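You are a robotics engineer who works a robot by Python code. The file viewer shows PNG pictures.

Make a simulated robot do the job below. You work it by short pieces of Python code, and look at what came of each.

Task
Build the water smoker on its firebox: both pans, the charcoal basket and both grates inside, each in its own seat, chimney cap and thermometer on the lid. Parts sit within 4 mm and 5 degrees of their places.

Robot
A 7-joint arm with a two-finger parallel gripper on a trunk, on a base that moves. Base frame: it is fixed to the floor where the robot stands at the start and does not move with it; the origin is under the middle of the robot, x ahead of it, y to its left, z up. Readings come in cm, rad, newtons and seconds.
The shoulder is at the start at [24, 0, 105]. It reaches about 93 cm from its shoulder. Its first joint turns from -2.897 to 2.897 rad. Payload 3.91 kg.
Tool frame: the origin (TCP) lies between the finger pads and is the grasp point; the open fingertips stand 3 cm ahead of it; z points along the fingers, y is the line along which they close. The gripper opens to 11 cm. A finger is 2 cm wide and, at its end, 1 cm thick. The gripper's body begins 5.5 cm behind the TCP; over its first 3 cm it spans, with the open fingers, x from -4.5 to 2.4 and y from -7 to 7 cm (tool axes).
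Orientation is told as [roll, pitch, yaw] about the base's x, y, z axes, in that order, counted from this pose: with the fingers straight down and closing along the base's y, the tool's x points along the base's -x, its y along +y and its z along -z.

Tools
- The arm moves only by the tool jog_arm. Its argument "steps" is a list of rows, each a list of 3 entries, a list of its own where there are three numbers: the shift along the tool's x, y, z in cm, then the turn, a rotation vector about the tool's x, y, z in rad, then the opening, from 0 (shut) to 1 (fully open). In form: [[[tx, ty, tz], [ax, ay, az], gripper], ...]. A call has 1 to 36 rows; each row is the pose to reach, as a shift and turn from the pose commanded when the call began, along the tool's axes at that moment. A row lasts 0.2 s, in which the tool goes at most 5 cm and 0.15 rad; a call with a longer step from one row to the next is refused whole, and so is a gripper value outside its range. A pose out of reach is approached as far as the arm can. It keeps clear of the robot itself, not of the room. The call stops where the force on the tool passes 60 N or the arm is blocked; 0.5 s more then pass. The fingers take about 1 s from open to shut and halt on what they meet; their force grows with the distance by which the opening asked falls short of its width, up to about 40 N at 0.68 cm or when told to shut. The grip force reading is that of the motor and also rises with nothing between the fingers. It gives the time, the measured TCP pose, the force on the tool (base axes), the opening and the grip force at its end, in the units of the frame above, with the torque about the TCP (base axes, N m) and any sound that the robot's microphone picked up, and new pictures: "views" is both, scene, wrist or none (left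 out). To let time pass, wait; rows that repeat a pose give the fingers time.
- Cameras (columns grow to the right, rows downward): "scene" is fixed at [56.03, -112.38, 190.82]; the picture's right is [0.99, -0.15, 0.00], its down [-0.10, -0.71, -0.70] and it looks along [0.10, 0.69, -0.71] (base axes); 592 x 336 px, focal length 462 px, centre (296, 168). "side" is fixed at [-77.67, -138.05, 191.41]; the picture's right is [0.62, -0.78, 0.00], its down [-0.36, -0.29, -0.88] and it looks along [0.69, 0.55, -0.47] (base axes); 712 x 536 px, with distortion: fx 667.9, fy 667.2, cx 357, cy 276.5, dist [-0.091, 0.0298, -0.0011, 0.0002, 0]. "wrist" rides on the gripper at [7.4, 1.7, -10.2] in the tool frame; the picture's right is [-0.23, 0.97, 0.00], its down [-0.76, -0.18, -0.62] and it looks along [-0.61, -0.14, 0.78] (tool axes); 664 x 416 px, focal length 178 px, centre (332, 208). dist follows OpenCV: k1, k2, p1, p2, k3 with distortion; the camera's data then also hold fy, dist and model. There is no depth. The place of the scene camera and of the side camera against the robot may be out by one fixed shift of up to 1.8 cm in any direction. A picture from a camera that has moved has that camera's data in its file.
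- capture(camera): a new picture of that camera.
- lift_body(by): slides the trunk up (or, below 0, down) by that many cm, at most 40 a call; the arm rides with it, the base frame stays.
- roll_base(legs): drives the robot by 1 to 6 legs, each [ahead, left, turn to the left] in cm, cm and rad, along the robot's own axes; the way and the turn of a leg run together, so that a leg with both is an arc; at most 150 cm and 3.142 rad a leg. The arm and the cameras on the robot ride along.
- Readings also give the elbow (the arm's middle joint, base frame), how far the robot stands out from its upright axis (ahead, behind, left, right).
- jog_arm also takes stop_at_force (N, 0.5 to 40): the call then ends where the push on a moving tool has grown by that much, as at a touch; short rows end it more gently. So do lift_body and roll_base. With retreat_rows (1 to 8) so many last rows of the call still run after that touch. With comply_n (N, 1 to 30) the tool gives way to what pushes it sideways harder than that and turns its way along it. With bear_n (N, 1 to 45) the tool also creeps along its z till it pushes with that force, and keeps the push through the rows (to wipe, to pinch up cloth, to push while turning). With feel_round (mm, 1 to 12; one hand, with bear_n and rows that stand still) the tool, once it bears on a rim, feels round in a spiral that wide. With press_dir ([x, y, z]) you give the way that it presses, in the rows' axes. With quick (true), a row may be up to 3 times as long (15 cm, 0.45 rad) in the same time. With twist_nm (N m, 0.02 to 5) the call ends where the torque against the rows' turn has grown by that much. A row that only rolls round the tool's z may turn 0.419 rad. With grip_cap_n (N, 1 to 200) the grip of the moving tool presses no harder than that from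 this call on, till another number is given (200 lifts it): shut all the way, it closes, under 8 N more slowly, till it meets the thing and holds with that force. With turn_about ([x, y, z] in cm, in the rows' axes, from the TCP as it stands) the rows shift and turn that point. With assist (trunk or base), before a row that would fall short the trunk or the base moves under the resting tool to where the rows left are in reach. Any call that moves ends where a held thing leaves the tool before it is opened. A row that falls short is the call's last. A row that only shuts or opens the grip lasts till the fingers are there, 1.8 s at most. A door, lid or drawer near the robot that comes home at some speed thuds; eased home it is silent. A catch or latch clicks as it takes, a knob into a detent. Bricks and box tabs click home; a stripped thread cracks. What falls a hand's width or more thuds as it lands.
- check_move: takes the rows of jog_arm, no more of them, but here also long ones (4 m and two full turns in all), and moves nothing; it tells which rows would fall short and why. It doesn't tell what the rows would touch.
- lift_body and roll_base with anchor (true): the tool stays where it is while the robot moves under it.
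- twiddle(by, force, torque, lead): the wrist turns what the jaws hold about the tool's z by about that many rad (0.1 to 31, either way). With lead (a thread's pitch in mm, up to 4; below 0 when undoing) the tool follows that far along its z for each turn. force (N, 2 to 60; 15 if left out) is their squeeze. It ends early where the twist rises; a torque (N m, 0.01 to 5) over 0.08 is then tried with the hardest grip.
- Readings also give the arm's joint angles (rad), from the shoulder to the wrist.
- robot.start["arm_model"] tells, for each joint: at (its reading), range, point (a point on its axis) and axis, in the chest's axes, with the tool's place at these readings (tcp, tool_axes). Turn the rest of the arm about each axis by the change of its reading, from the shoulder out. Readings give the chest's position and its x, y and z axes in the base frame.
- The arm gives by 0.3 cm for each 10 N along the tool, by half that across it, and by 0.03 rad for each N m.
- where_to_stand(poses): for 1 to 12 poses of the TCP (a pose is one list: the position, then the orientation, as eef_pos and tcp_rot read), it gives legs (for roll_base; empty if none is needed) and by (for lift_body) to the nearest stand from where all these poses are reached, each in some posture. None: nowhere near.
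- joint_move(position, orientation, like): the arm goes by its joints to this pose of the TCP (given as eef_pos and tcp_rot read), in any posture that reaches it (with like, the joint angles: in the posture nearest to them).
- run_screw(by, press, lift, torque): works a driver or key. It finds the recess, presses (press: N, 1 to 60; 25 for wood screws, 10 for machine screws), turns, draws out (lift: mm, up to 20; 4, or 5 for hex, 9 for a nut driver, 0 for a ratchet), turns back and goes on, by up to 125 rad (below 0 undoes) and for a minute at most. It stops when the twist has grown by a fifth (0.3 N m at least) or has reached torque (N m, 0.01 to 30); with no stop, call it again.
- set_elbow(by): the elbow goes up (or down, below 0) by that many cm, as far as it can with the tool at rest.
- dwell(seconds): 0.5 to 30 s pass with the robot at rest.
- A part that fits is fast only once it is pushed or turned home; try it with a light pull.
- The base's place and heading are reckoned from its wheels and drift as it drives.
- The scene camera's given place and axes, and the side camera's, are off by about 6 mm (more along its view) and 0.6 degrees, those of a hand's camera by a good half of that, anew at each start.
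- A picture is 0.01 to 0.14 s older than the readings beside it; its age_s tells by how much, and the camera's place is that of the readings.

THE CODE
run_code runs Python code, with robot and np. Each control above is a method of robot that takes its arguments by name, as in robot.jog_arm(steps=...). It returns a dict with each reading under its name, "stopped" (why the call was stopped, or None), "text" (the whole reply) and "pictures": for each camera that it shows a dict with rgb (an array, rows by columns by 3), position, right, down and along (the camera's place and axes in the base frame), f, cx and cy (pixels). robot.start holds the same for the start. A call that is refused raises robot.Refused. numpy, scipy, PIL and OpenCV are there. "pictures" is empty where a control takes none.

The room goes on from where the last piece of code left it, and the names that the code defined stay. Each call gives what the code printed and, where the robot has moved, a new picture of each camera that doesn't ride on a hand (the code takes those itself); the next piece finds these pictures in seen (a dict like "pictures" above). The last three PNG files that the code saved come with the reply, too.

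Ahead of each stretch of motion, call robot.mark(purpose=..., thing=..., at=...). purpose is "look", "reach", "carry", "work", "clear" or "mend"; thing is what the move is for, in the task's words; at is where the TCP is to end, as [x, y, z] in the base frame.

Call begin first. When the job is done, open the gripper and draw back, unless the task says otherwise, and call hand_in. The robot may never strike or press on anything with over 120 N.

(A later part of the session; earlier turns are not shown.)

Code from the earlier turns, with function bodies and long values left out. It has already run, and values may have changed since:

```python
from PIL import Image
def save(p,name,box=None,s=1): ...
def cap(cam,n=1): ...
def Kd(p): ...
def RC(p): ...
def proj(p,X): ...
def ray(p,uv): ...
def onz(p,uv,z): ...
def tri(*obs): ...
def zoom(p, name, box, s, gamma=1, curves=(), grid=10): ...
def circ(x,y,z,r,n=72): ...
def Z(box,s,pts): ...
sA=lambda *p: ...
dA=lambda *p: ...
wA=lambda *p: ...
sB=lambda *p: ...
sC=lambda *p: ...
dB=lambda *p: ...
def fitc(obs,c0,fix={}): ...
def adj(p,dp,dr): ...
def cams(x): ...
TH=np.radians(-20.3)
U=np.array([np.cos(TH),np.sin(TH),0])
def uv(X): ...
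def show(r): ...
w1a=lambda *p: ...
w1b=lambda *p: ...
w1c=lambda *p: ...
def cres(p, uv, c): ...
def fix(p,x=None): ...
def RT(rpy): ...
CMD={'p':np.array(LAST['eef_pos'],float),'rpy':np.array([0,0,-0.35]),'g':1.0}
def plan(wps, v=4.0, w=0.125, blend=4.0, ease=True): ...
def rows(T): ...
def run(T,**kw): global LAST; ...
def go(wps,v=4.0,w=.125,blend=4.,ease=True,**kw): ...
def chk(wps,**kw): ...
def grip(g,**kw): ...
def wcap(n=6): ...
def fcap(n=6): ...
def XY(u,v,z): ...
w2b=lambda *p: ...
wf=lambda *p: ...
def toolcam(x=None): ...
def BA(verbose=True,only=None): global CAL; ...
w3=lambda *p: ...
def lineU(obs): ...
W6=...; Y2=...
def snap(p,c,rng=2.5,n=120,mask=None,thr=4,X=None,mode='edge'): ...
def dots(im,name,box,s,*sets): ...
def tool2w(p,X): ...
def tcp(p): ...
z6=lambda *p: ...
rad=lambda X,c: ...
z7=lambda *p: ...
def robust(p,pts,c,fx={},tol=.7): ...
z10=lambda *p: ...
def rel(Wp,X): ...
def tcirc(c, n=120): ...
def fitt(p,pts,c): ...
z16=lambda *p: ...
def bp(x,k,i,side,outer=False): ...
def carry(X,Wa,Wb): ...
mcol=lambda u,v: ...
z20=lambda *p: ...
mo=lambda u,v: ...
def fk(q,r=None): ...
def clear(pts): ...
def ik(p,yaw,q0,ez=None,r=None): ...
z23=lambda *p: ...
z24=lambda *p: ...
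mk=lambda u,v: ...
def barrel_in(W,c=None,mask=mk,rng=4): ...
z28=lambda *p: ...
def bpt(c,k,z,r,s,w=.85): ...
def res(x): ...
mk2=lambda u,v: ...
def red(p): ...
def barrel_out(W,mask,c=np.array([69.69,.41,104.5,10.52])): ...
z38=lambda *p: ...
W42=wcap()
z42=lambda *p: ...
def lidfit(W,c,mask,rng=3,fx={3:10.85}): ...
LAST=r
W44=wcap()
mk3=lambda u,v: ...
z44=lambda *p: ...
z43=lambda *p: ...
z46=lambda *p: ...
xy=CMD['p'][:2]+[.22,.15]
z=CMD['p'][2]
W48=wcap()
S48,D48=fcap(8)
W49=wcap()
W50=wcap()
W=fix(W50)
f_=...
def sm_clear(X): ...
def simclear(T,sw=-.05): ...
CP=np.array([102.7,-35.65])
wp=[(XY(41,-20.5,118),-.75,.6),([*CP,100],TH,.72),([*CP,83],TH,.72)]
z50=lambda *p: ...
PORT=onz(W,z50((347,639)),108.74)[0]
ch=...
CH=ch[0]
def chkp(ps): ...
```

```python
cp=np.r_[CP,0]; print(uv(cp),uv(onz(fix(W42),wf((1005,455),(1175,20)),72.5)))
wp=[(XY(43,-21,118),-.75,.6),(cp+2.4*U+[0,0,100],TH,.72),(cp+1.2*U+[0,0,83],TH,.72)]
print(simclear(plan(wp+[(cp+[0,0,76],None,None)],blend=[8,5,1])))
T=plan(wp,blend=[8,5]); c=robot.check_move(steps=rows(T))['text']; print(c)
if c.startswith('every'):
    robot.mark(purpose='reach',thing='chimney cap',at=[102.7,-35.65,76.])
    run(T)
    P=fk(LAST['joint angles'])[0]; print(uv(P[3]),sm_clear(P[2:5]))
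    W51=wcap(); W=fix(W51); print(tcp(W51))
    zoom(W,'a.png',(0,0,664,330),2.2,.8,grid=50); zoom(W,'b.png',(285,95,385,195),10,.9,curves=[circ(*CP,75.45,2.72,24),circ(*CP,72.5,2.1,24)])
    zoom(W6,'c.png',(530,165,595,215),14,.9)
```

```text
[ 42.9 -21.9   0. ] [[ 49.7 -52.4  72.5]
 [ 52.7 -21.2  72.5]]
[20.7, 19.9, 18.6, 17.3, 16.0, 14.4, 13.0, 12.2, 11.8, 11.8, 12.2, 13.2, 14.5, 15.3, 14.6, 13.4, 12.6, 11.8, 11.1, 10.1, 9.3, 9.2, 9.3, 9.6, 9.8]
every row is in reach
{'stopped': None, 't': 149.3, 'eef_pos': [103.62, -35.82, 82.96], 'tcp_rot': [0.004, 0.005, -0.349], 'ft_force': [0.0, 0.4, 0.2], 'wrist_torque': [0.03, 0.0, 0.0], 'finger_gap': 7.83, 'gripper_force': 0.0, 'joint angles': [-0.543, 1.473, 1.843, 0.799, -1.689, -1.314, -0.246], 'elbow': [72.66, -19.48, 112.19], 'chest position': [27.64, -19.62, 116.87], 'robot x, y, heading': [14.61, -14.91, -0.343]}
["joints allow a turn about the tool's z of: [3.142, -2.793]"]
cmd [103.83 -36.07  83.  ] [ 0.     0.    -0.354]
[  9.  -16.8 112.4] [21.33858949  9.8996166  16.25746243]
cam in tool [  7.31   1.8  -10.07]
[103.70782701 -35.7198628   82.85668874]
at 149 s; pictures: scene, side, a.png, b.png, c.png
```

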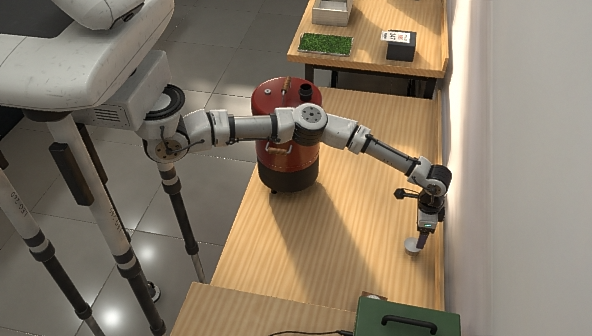

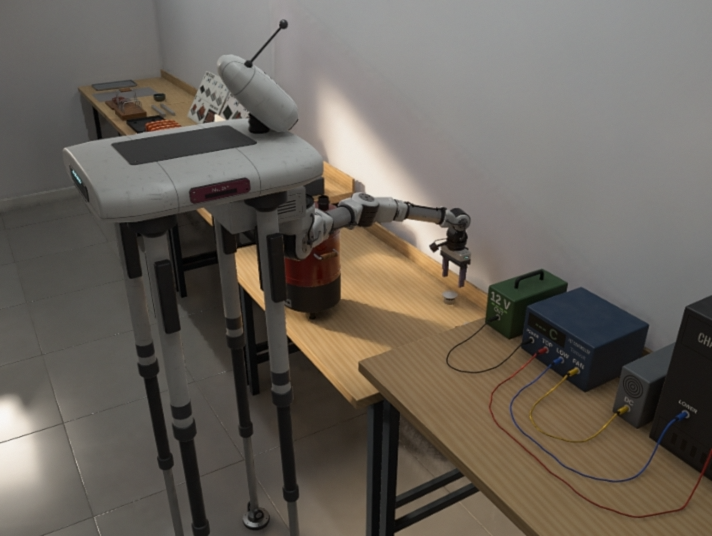

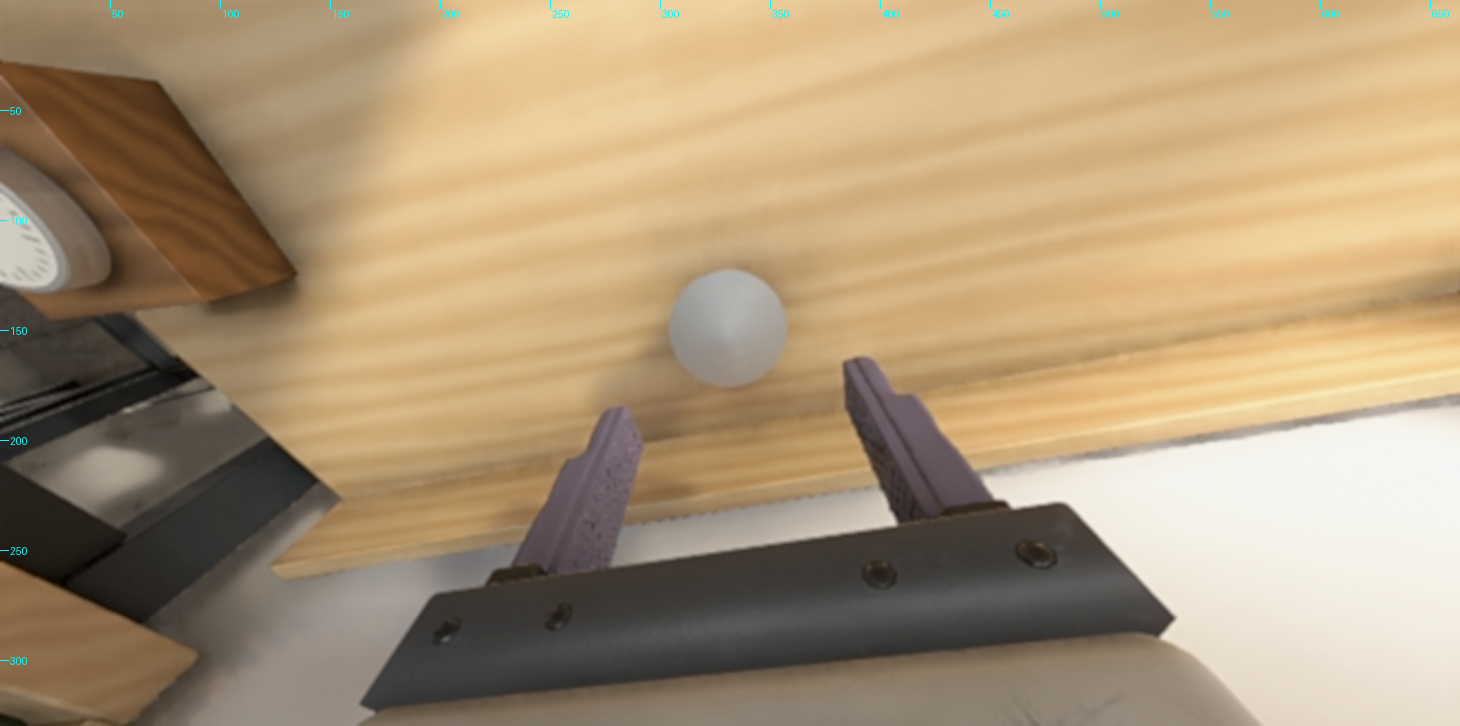

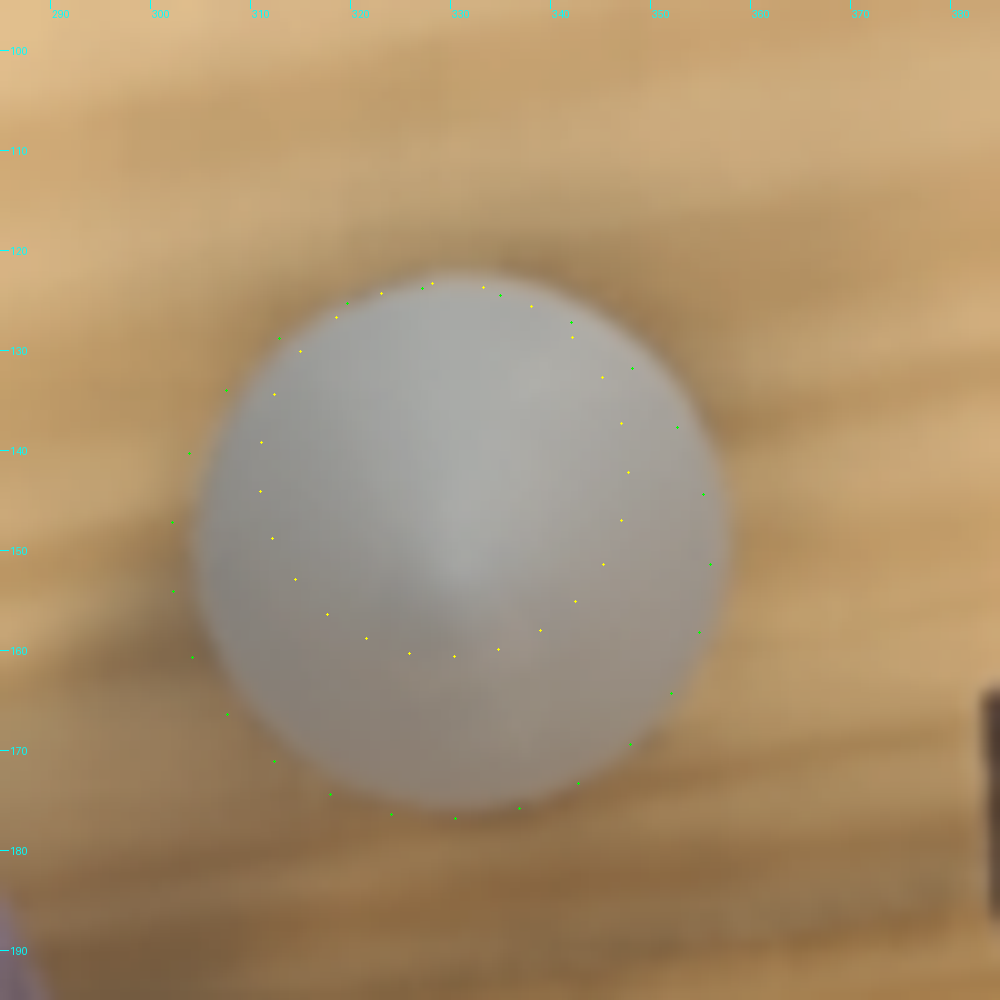

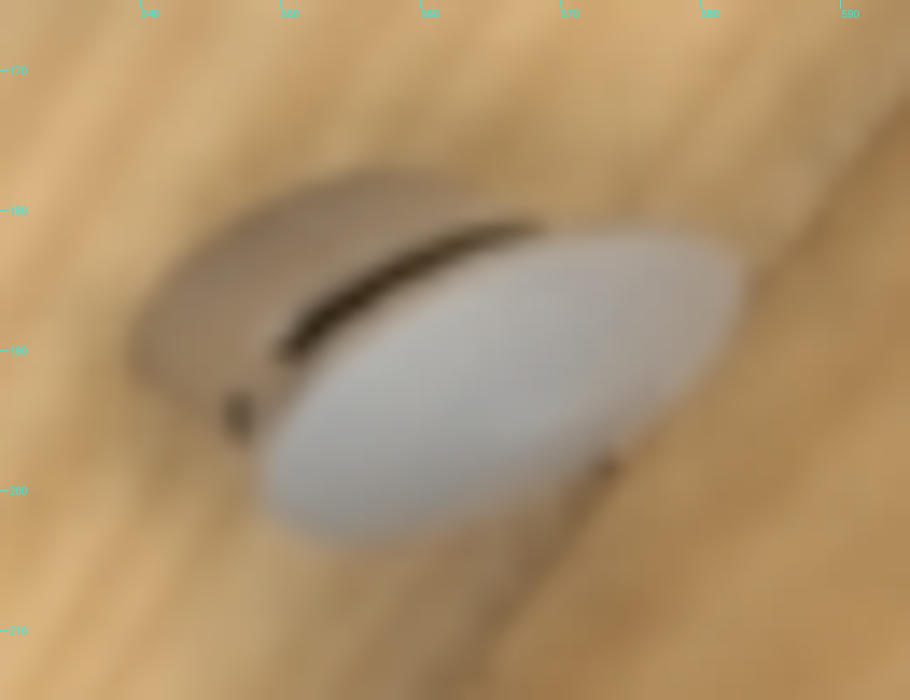

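```python
e,cc=robust(W,snap(W,[*CP,75.45,2.72],rng=5,n=48,mode='warm'),[*CP,75.45,2.72],{2:75.45}); print('cap',cc); e51=e
t=rel(W51,[*cc[0][:2],76.15])
go([(t+.3*U+[0,0,3],None,.68),(t,None,.66)],v=2,blend=2)
W52=wcap(); W=fix(W52); print(tcp(W52))
e,cc=robust(W,snap(W,cc[0],rng=5,n=64,mode='warm',thr=8),cc[0],{2:75.45}); print('cap',cc,len(e),fitc([(fix(W51),e51),(W,e)],cc[0]))
box=(250,110,420,260); dots(zoom(W,'a.png',box,5,.8),'a.png',box,5,e)
if cc[1]<.6 and len(e)>25 and np.linalg.norm(cc[0][:2]-tcp(W52)[:2])<.35 and abs(LAST['ft_force'][2])<3:
    grip(0,grip_cap_n=25)
    if 4.8<LAST['finger_gap']<5.9:
        p0=CMD['p'].copy(); t=rel(W52,[*CH[:2],119.5])
        wp=[(p0+1.2*U+[0,0,7],None,None),(p0+2.4*U+[0,0,24],None,None),(XY(43,-21,119),None,None),([*t[:2],120.5],None,None),(t,None,None)]
        T=plan(wp,blend=[2,5,8,.5]); print(simclear(T)); c=robot.check_move(steps=rows(T))['text']; print(c)
        if c.startswith('every'):
            robot.mark(purpose='carry',thing='chimney cap',at=[75.5,-1.5,113.6])
            run(T)
            W53=wcap(); W=fix(W53); print(tcp(W53))
            zoom(W,'b.png',(220,0,450,250),4.5,.7,curves=[circ(*CH,24),carry(circ(*cc[0],32),W52,W53),circ(*PORT,1,12)])
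```

```text
cap (array([102.72, -35.41,  75.45,   2.69]), 0.18)
{'stopped': None, 't': 151.1, 'eef_pos': [102.77, -35.54, 76.14], 'tcp_rot': [0.004, 0.007, -0.351], 'ft_force': [-0.8, -0.3, -0.2], 'wrist_torque': [0.0, -0.01, 0.0], 'finger_gap': 7.26, 'gripper_force': 0.0, 'joint angles': [-0.508, 1.37, 1.878, 0.717, -1.667, -1.225, -0.213], 'elbow': [72.29, -20.63, 108.73], 'chest position': [27.74, -19.74, 116.98], 'robot x, y, heading': [14.6, -14.91, -0.343]}
["joints allow a turn about the tool's z of: [3.142, -2.793]"]
cmd [102.84 -35.76  76.29] [ 0.     0.    -0.354]
cam in tool [  7.41   1.77 -10.14]
[102.75053977 -35.43544192  76.11209113]
cap (array([102.67, -35.36,  75.45,   2.7 ]), 0.25) 47 (array([102.79, -35.44,  75.24,   2.74]), 0.28)
{'stopped': None, 't': 152.4, 'eef_pos': [102.78, -35.52, 76.14], 'tcp_rot': [0.004, 0.007, -0.351], 'ft_force': [-0.3, 0.1, 0.0], 'wrist_torque': [-0.03, 0.0, 0.0], 'finger_gap': 5.27, 'gripper_force': 23.4, 'joint angles': [-0.51, 1.37, 1.878, 0.717, -1.667, -1.225, -0.213], 'elbow': [72.29, -20.63, 108.73], 'chest position': [27.74, -19.75, 116.98], 'robot x, y, heading': [14.61, -14.91, -0.343]}
['mean force: [0.19, -0.06, -0.04]', "joints allow a turn about the tool's z of: [3.142, -2.793]"]
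cmd [102.84 -35.76  76.29] [ 0.     0.    -0.354]
[9.8, 9.5, 9.4, 9.6, 10.4, 11.4, 12.2, 12.9, 13.8, 14.9, 15.9, 15.5, 14.2, 13.1, 12.5, 12.4, 12.6, 13.3, 14.4, 16.0, 17.5, 18.9, 19.7, 19.5]
every row is in reach
{'stopped': None, 't': 157.7, 'eef_pos': [75.55, -1.65, 119.81], 'tcp_rot': [0.004, 0.007, -0.351], 'ft_force': [-0.1, -0.4, 0.5], 'wrist_torque': [0.02, 0.0, 0.02], 'finger_gap': 5.27, 'gripper_force': 23.6, 'joint angles': [-1.82, 1.887, 1.19, 1.82, -1.983, -1.847, -0.108], 'elbow': [43.82, 10.49, 129.65], 'chest position': [27.75, -19.75, 116.94], 'robot x, y, heading': [14.61, -14.91, -0.343]}
["joints allow a turn about the tool's z of: [3.142, -0.349]"]
cmd [ 75.6   -1.82 119.68] [ 0.     0.    -0.354]
cam in tool [  7.17   1.38 -10.18]
[ 75.63053977  -1.99544192 119.82209113]
at 158 s; pictures: scene, side, a.png, b.png
```

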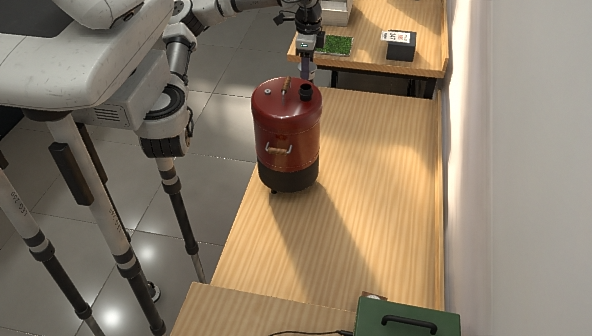

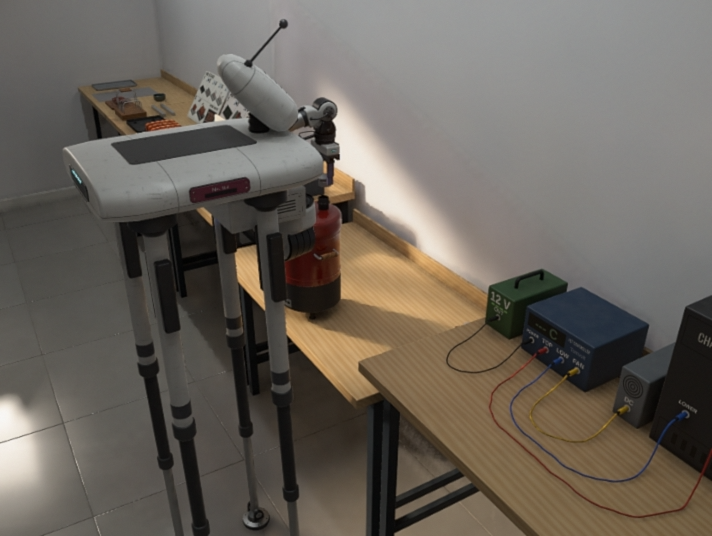

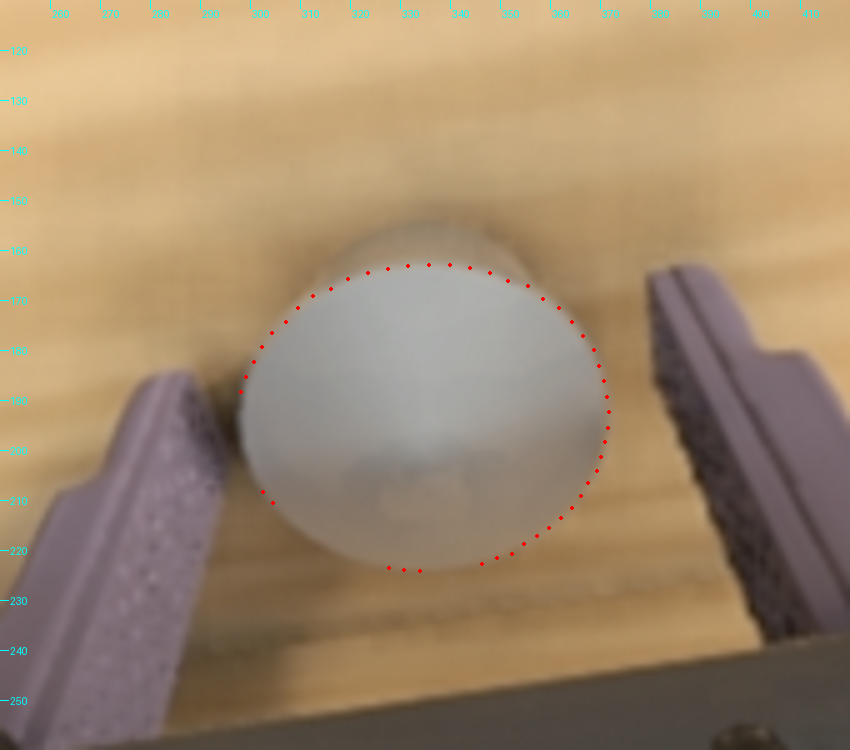

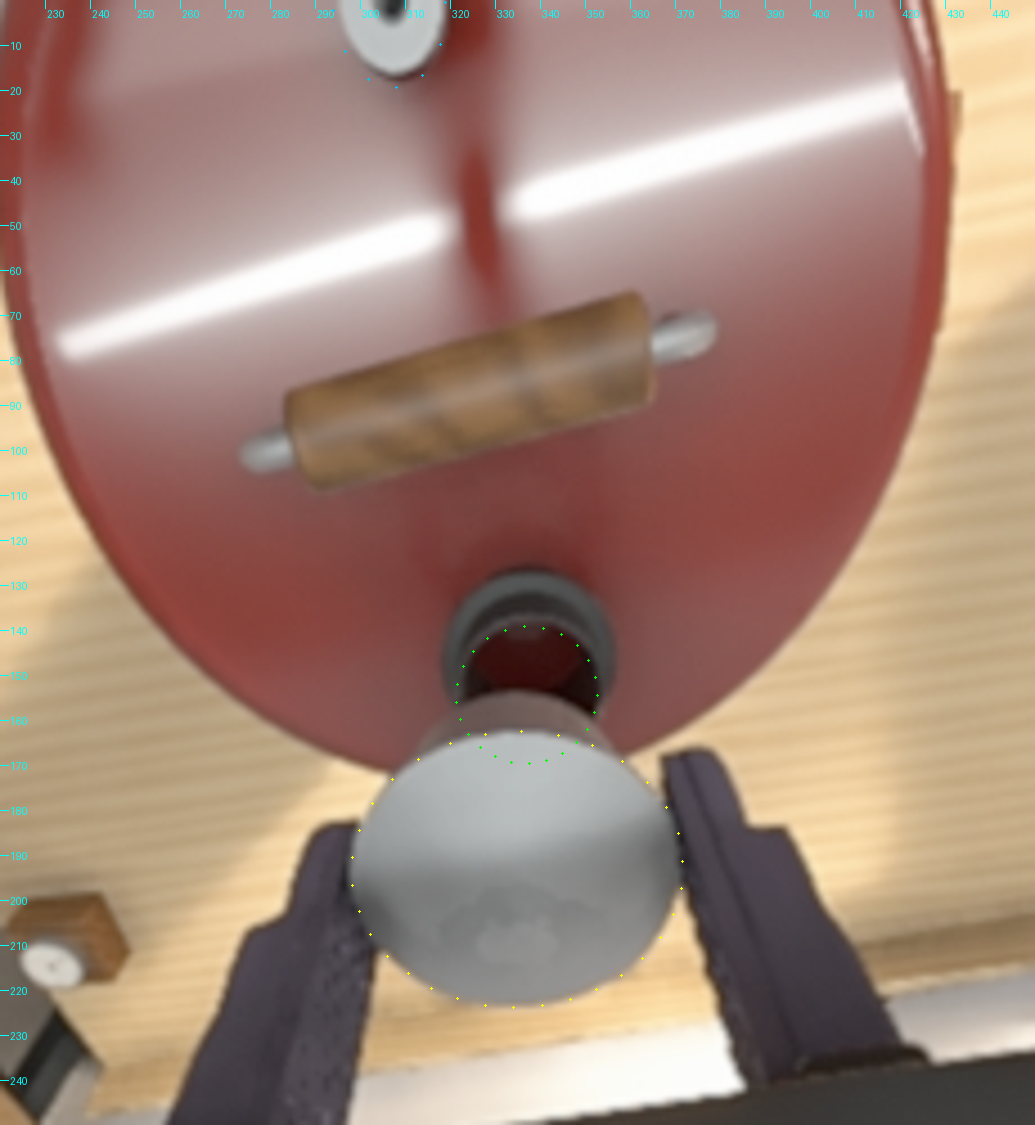

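```python
zoom(W,'a.png',(290,115,380,235),9,.55)
zoom(W49,'b.png',(370,130,455,215),11,.5)
zoom(W44,'c.png',(370,130,455,215),11,.5)
```

```text
at 158 s; pictures: a.png, b.png, c.png
```

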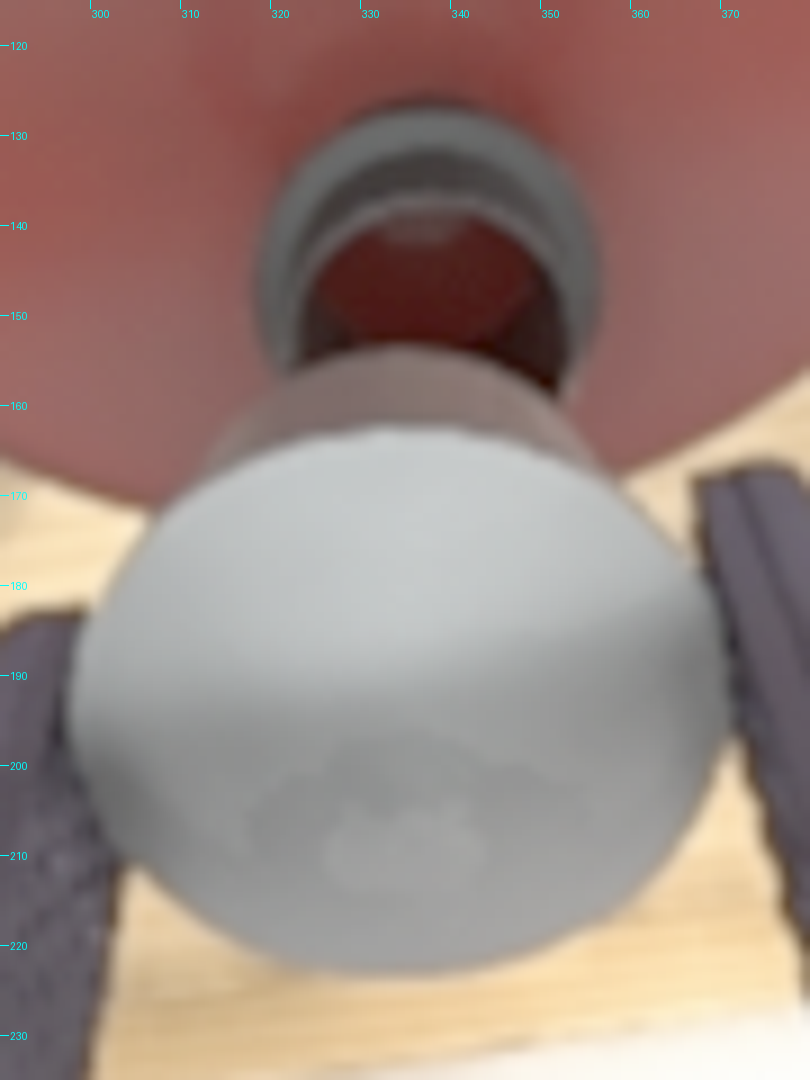

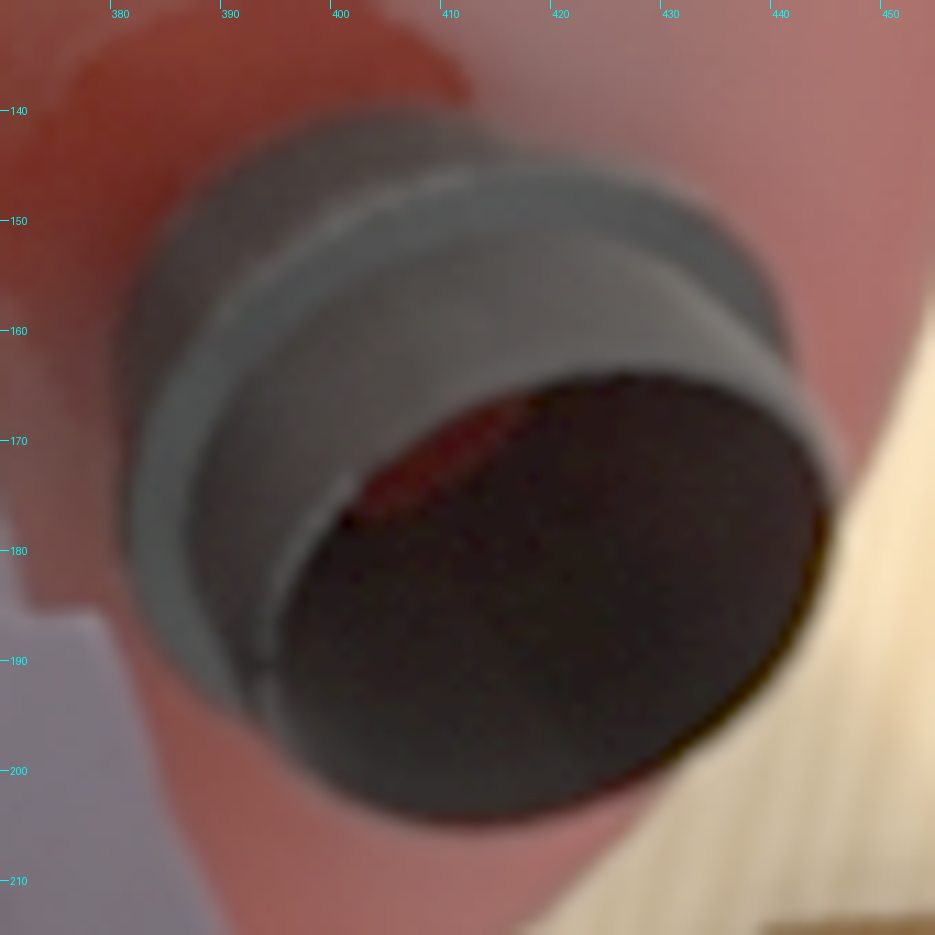

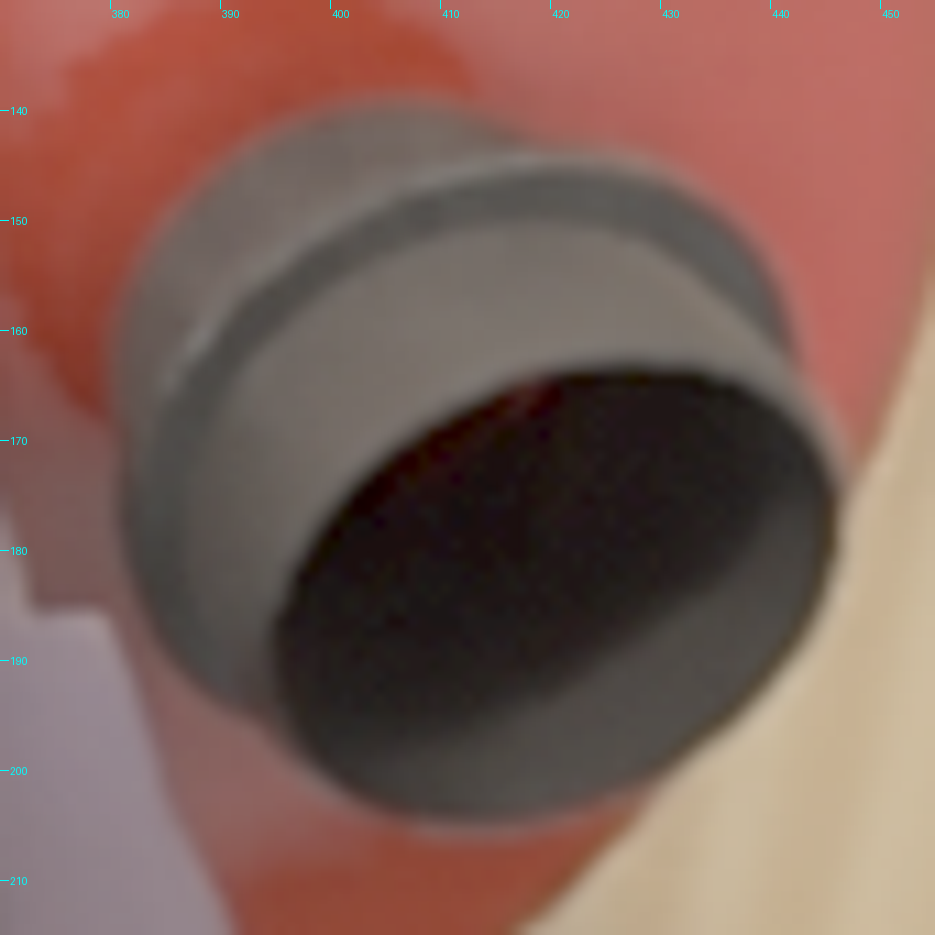

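```python
za=lambda *p:Z((290,115),9,p); zb=lambda *p:Z((370,130),11,p)
q=fix(W49)
top=fitc([(q,zb((258,660),(290,555),(370,455),(490,378),(620,348),(730,365),(810,425),(842,510),(800,650),(700,755),(580,815),(470,833),(360,810),(285,750)))],CH,fix={2:111.72}); print('top49',top)
colr=fitc([(q,zb((132,520),(160,400),(240,285),(370,205),(520,166),(650,180),(745,240),(790,330),(160,640)))],[*top[0][:2],110,2.1],fix={0:top[0][0],1:top[0][1]}); print('collar49',colr)
coli=fitc([(q,zb((188,520),(215,410),(290,310),(400,248),(520,226),(640,248),(205,620)))],[*top[0][:2],110,1.7],fix={0:top[0][0],1:top[0][1]}); print('collar in49',coli)
zc=(colr[0][2]+coli[0][2])/2
a=fitc([(W,za((278,360),(256,280),(275,195),(335,130),(430,104),(520,130),(580,195),(602,275),(588,350)))],colr[0],fix={2:zc}); print('collar',a)
b=fitc([(W,za((297,345),(312,275),(360,225),(430,207),(500,228),(550,285),(566,350)))],top[0],fix={2:111.72}); print('top inner',b)
zt=tcp(W53)[2]
h=fitc([(W,za((68,700),(90,600),(160,510),(270,447),(400,425),(530,445),(640,500),(710,590),(732,690),(700,800),(620,905),(520,958),(400,977),(270,957),(160,892)))],[75.6,-1.9,zt-.75,2.72],fix={2:zt-.75}); print('hat',h)
sp=za((200,465),(245,408),(310,362),(400,342),(490,358),(555,400),(598,455))
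print('sleeve',fitc([(W,sp)],[75.6,-1.9,zt-3.62,2.1],fix={2:zt-3.62}),fitc([(W,sp)],[75.6,-1.9,zt-3.62,2.1],fix={2:zt-3.62,3:2.1}))
print('sleeve52',fitc([(fix(W52),Z((250,110),5,[(312,290),(345,252),(385,228),(430,219),(475,228),(515,253),(538,280)]))],[102.7,-35.4,72.5,2.1],fix={2:72.5,3:2.1}),cc)
print('port',onz(W,[(307,1.5)],108.74))
```

```text
top49 (array([ 75.48,  -1.42, 111.72,   1.71]), 0.13)
collar49 (array([ 75.48,  -1.42, 110.05,   2.19]), 0.32)
collar in49 (array([ 75.48,  -1.42, 110.03,   1.81]), 0.34)
collar (array([ 75.31,  -1.27, 110.04,   2.16]), 0.23)
top inner (array([ 75.37,  -1.34, 111.72,   1.57]), 0.23)
hat (array([ 75.55,  -1.96, 119.07,   2.72]), 0.3)
sleeve (array([ 75.45,  -1.84, 116.2 ,   2.07]), 0.14) (array([ 75.48,  -1.86, 116.2 ,   2.1 ]), 0.16)
sleeve52 (array([102.67, -35.26,  72.5 ,   2.1 ]), 0.26) (array([102.67, -35.36,  75.45,   2.7 ]), 0.25)
port [[ 64.52750622   2.61070176 108.74      ]]
at 158 s; pictures: none, as the robot has not moved
```

```python
xy=CMD['p'][:2]+[-.17,.6]; z=CMD['p'][2]
go([([*xy,z-1.5],None,None),([*xy,z-2.9],None,None)],v=1.2,blend=.7)
W54=wcap(); W=fix(W54); print(tcp(W54))
sl=carry([75.5,-1.9,116.2],W53,W54)[0]; print(sl)
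zoom(W,'a.png',(250,0,410,235),5,.6,curves=[circ(75.31,-1.27,110.04,2.16,36),circ(*sl,2.1,36)])
zoom(W53,'b.png',(250,0,410,235),5,.6)
S54,D54=fcap(8); zoom(S54,'c.png',(280,50,330,110),14,.7)
```

```text
{'stopped': None, 't': 159.0, 'eef_pos': [75.15, -1.18, 116.89], 'tcp_rot': [0.004, 0.007, -0.351], 'ft_force': [-0.7, -0.3, -1.5], 'wrist_torque': [0.0, 0.0, 0.02], 'finger_gap': 5.27, 'gripper_force': 23.1, 'joint angles': [-1.841, 1.836, 1.222, 1.866, -1.932, -1.82, -0.106], 'elbow': [42.79, 10.86, 127.52], 'chest position': [27.74, -19.75, 116.95], 'robot x, y, heading': [14.6, -14.91, -0.343]}
["joints allow a turn about the tool's z of: [3.142, -0.698]"]
cmd [ 75.43  -1.22 116.78] [ 0.     0.    -0.354]
cam in tool [  7.34   1.79 -10.13]
[ 75.20053977  -1.08544192 116.85209113]
[ 75.07  -0.99 113.23]
at 159 s; pictures: scene, side, a.png, b.png, c.png
```

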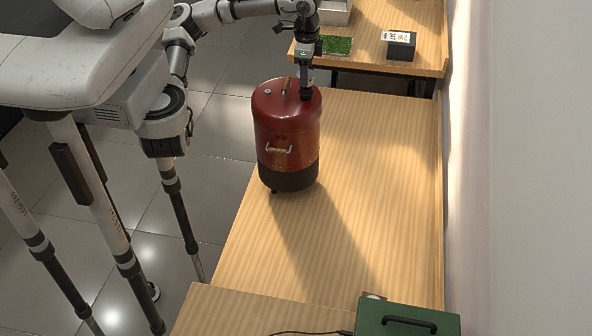

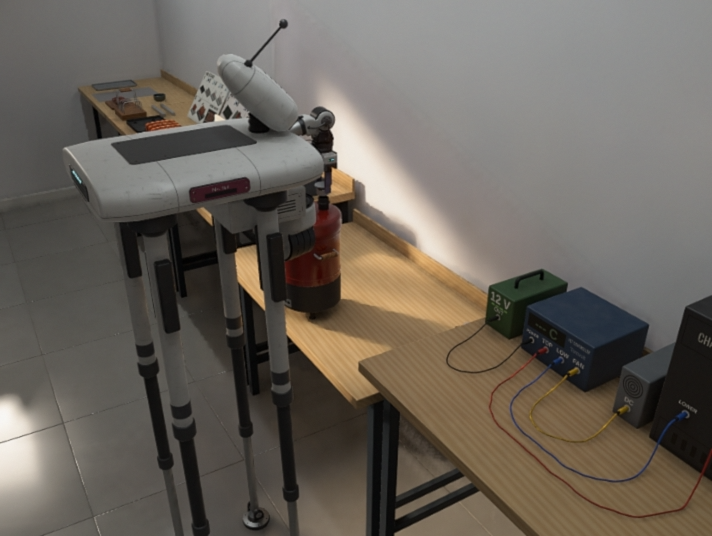

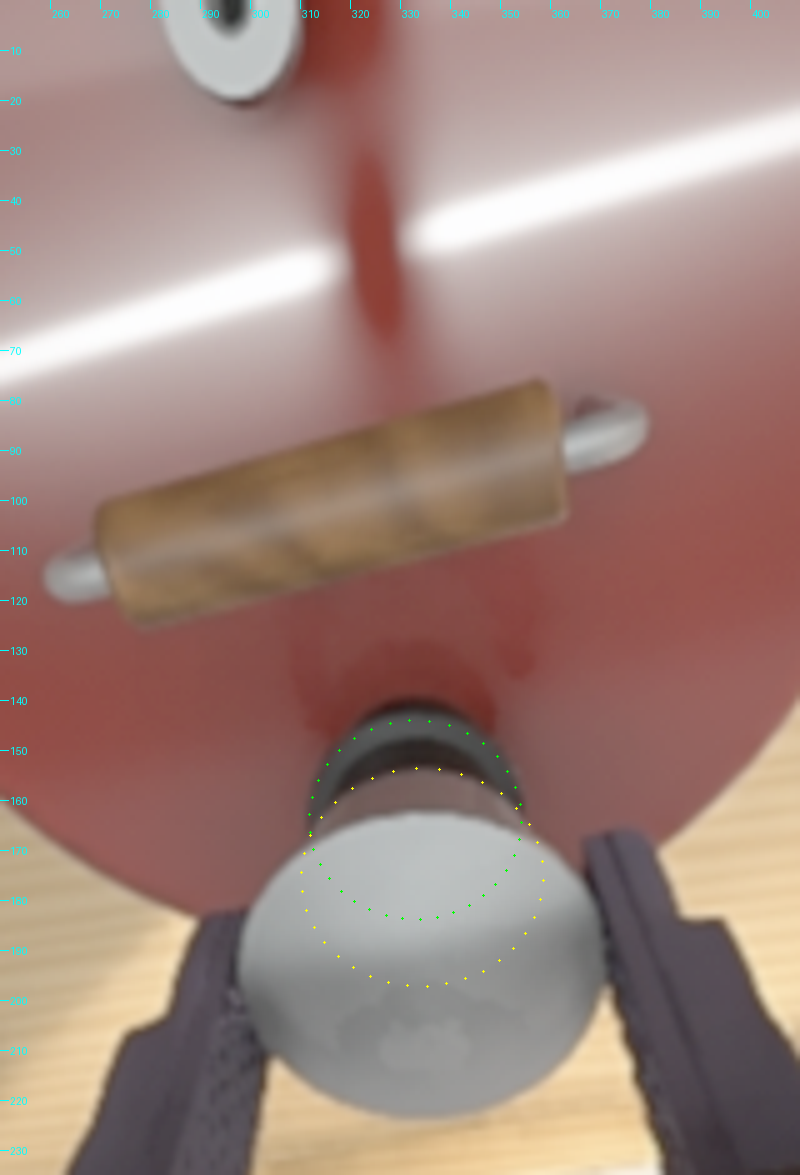

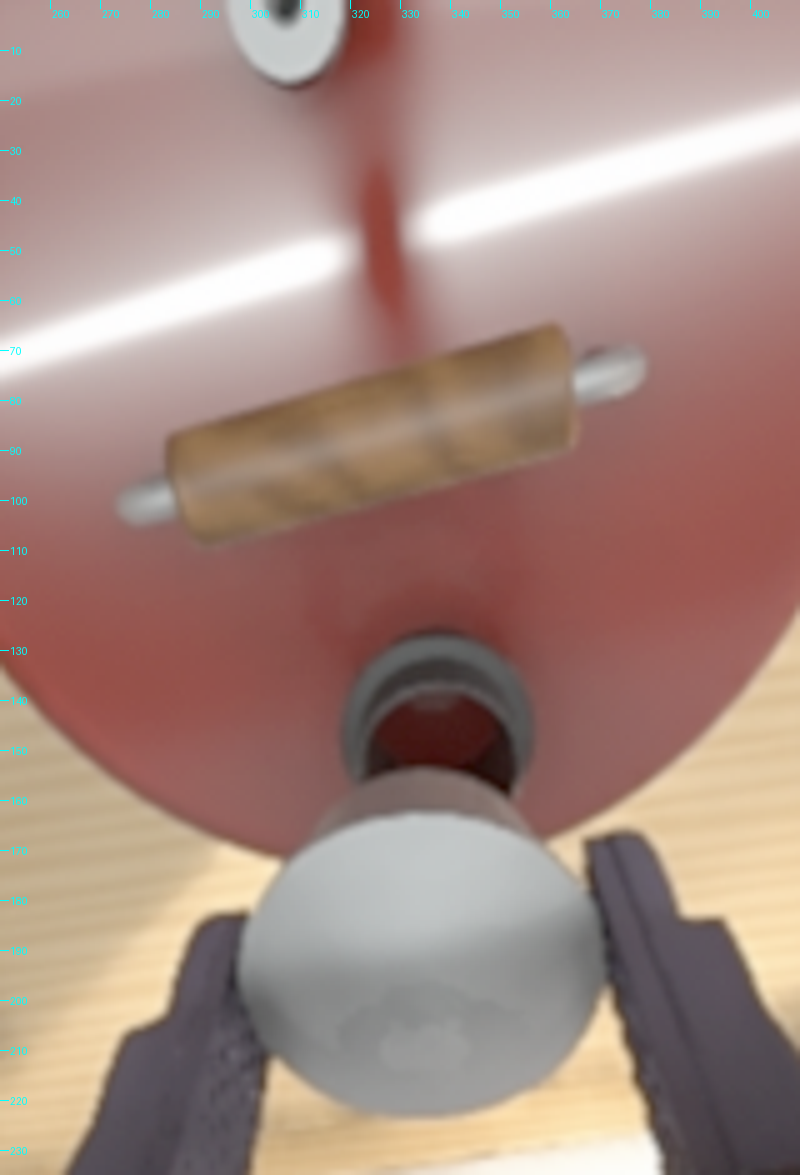

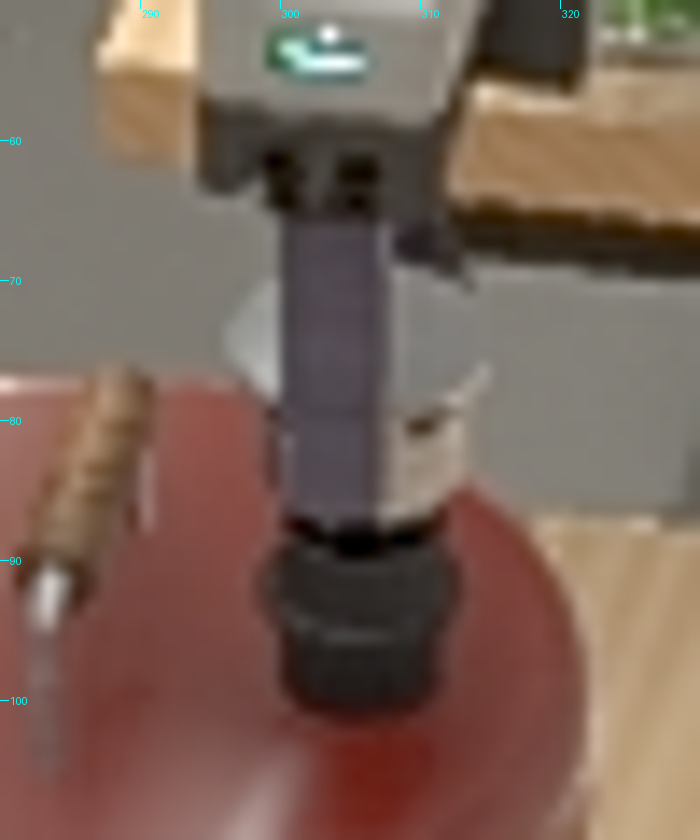

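```python
zc_=lambda *p:Z((250,0),5,p)
a=fitc([(W,zc_((308,810),(322,765),(360,726),(415,710),(470,724),(508,760),(524,805)))],[75.2,-1.2,110.04,2.16],fix={2:110.04,3:2.16}); print(a)
h4=onz(W,zc_((104,570),(564,449)),112); h3=onz(fix(W53),zc_((173,494),(574,383)),112); print(h4,h3,(h4-h3).mean(0))
c1=a[0][:2]+[.03,-.04]; c2=np.array([75.34,-1.31])+(h4-h3).mean(0)[:2]
d=(c1+c2)/2-sl[:2]; print(c1,c2,d)
xy=CMD['p'][:2]+d; z=CMD['p'][2]
if np.linalg.norm(d)<.4:
    go([([*xy,z-.5],None,None),([*xy,z-4.0],None,None)],v=.33,blend=.2,stop_at_force=4)
    W55=wcap(); print(tcp(W55)); zoom(W55,'a.png',(250,0,410,235),5,.6)
    S55,D55=fcap(8); zoom(S55,'b.png',(280,50,330,110),14,.7); zoom(D55,'c.png',(300,170,350,230),14,.7)
```

```text
(array([ 75.16,  -1.15, 110.04,   2.16]), 0.17)
[[ 68.46150943  -2.50883883 112.        ]
 [ 70.88911821   4.06146683 112.        ]] [[ 68.63879559  -2.59771512 112.        ]
 [ 71.03475801   3.94829225 112.        ]] [-0.16146298  0.10102544  0.        ]
[75.19 -1.19] [75.17853702 -1.20897456] [ 0.11426851 -0.20948728]
RESYNC
{'stopped': "stopped in row 12: the force on the tool changed by as much as was asked; the commanded pose now lies on the row's line, as far along as the tool got", 't': 161.9, 'eef_pos': [75.43, -1.31, 114.31], 'tcp_rot': [0.004, 0.007, -0.351], 'ft_force': [-0.7, 0.3, -0.8], 'wrist_torque': [0.07, 0.03, 0.03], 'finger_gap': 5.27, 'gripper_force': 23.0, 'joint angles': [-1.848, 1.812, 1.267, 1.906, -1.901, -1.777, -0.117], 'elbow': [42.69, 11.59, 126.57], 'chest position': [27.73, -19.74, 116.99], 'robot x, y, heading': [14.6, -14.91, -0.343]}
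["joints allow a turn about the tool's z of: [3.142, -1.047]", "stopped in row 12: the force on the tool changed by as much as was asked; the commanded pose now lies on the row's line, as far along as the tool got"]
cmd [ 75.43  -1.31 114.31] [ 0.     0.    -0.354]
cam in tool [  7.43   1.61 -10.22]
[ 75.34053977  -1.35544192 114.36209113]
at 162 s; pictures: scene, side, a.png, b.png, c.png
```

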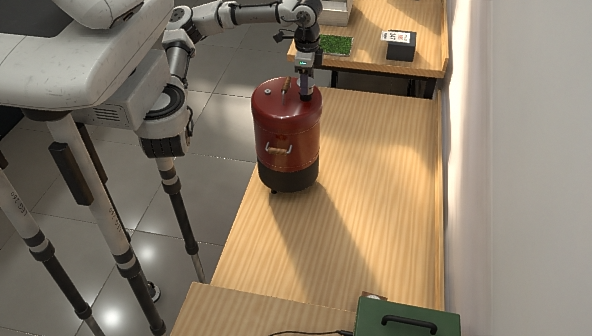

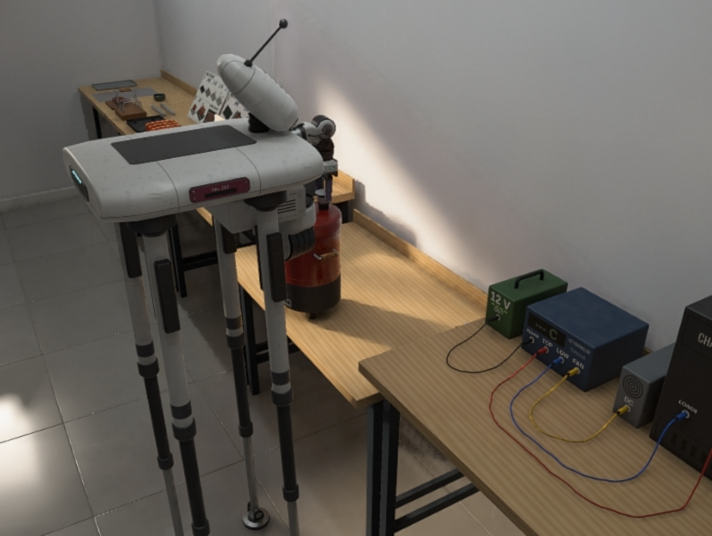

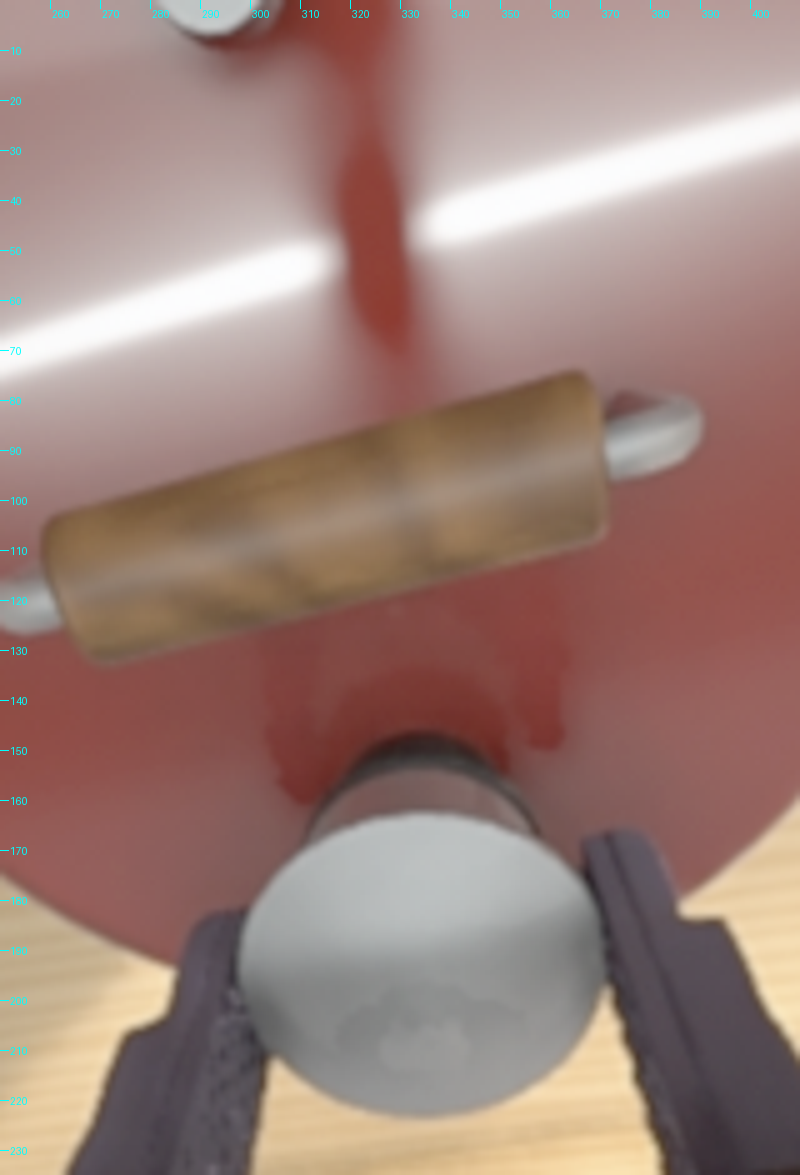

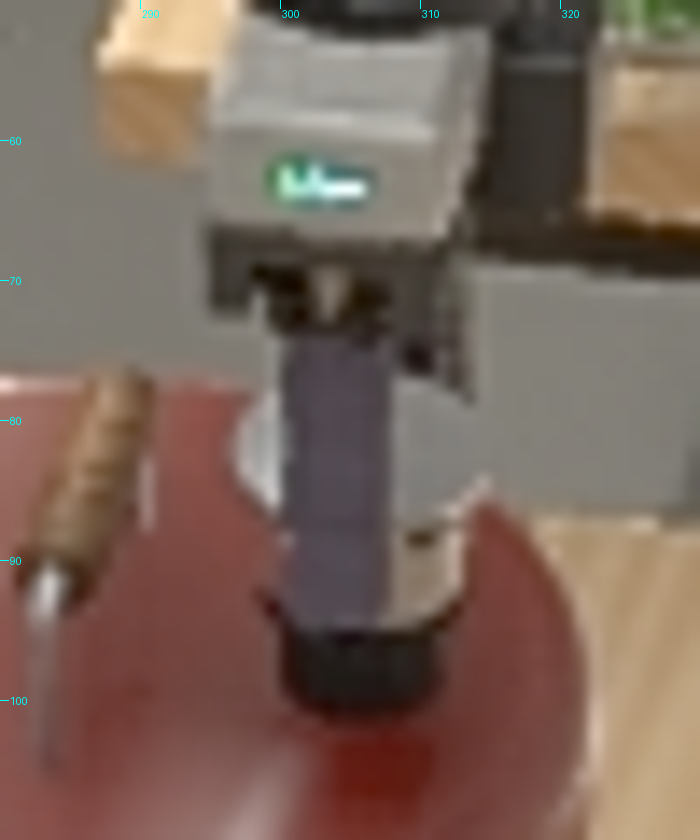

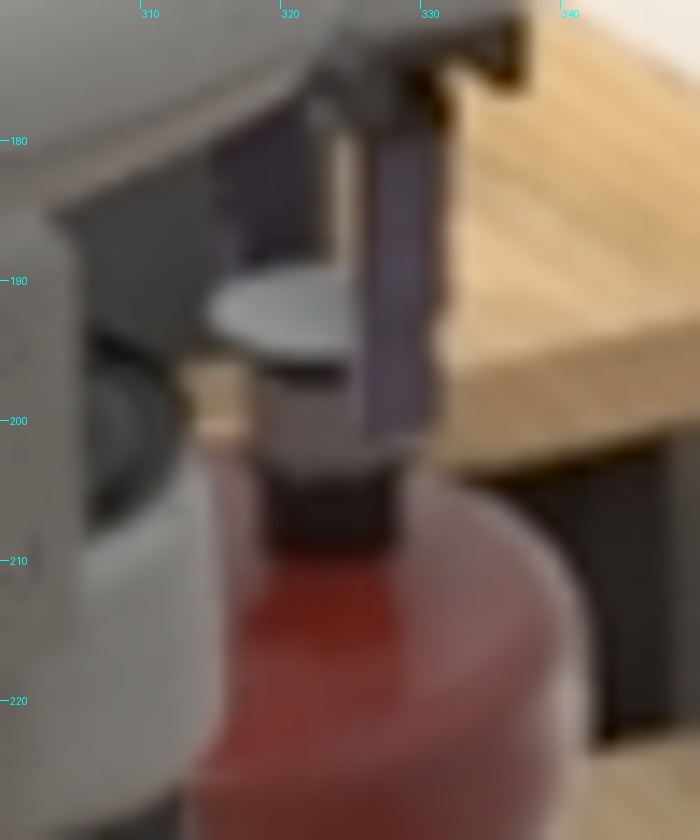

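```python
robot.mark(purpose='work',thing='chimney cap',at=[75.4,-1.3,113.8])
r=robot.jog_arm(steps=[[[0,0,0],[0,0,0],0]]*5,bear_n=9); LAST=r; show(r)
W56=wcap(); print(tcp(W56)); zoom(W56,'a.png',(290,125,380,235),9,.6)
S56,D56=fcap(10)
def pair(a,b,name,box,s,g=.7):
    A=zoom(a,name,box,s,g);B=zoom(b,name,box,s,g); im=Image.new('RGB',(A.width*2,A.height)); im.paste(A,(0,0)); im.paste(B,(A.width,0)); im.save(name)
pair(S48,S56,'b.png',(292,72,320,104),22); pair(D48,D56,'c.png',(310,184,338,214),22)
```

```text
{'stopped': None, 't': 163.0, 'eef_pos': [75.37, -1.34, 114.21], 'tcp_rot': [0.005, 0.004, -0.349], 'ft_force': [0.5, 0.6, 8.9], 'wrist_torque': [0.02, -0.02, 0.02], 'finger_gap': 5.27, 'gripper_force': 22.6, 'joint angles': [-1.85, 1.806, 1.265, 1.909, -1.895, -1.775, -0.119], 'elbow': [42.9, 11.45, 126.44], 'chest position': [27.69, -19.75, 117.0], 'robot x, y, heading': [14.61, -14.91, -0.343]}
['mean force: [0.03, 1.19, 6.56]', "joints allow a turn about the tool's z of: [3.142, -1.222]"]
cam in tool [  7.32   1.61 -10.17]
[ 75.3808953   -1.41378793 114.21236866]
at 163 s; pictures: scene, side, a.png, b.png, c.png
```

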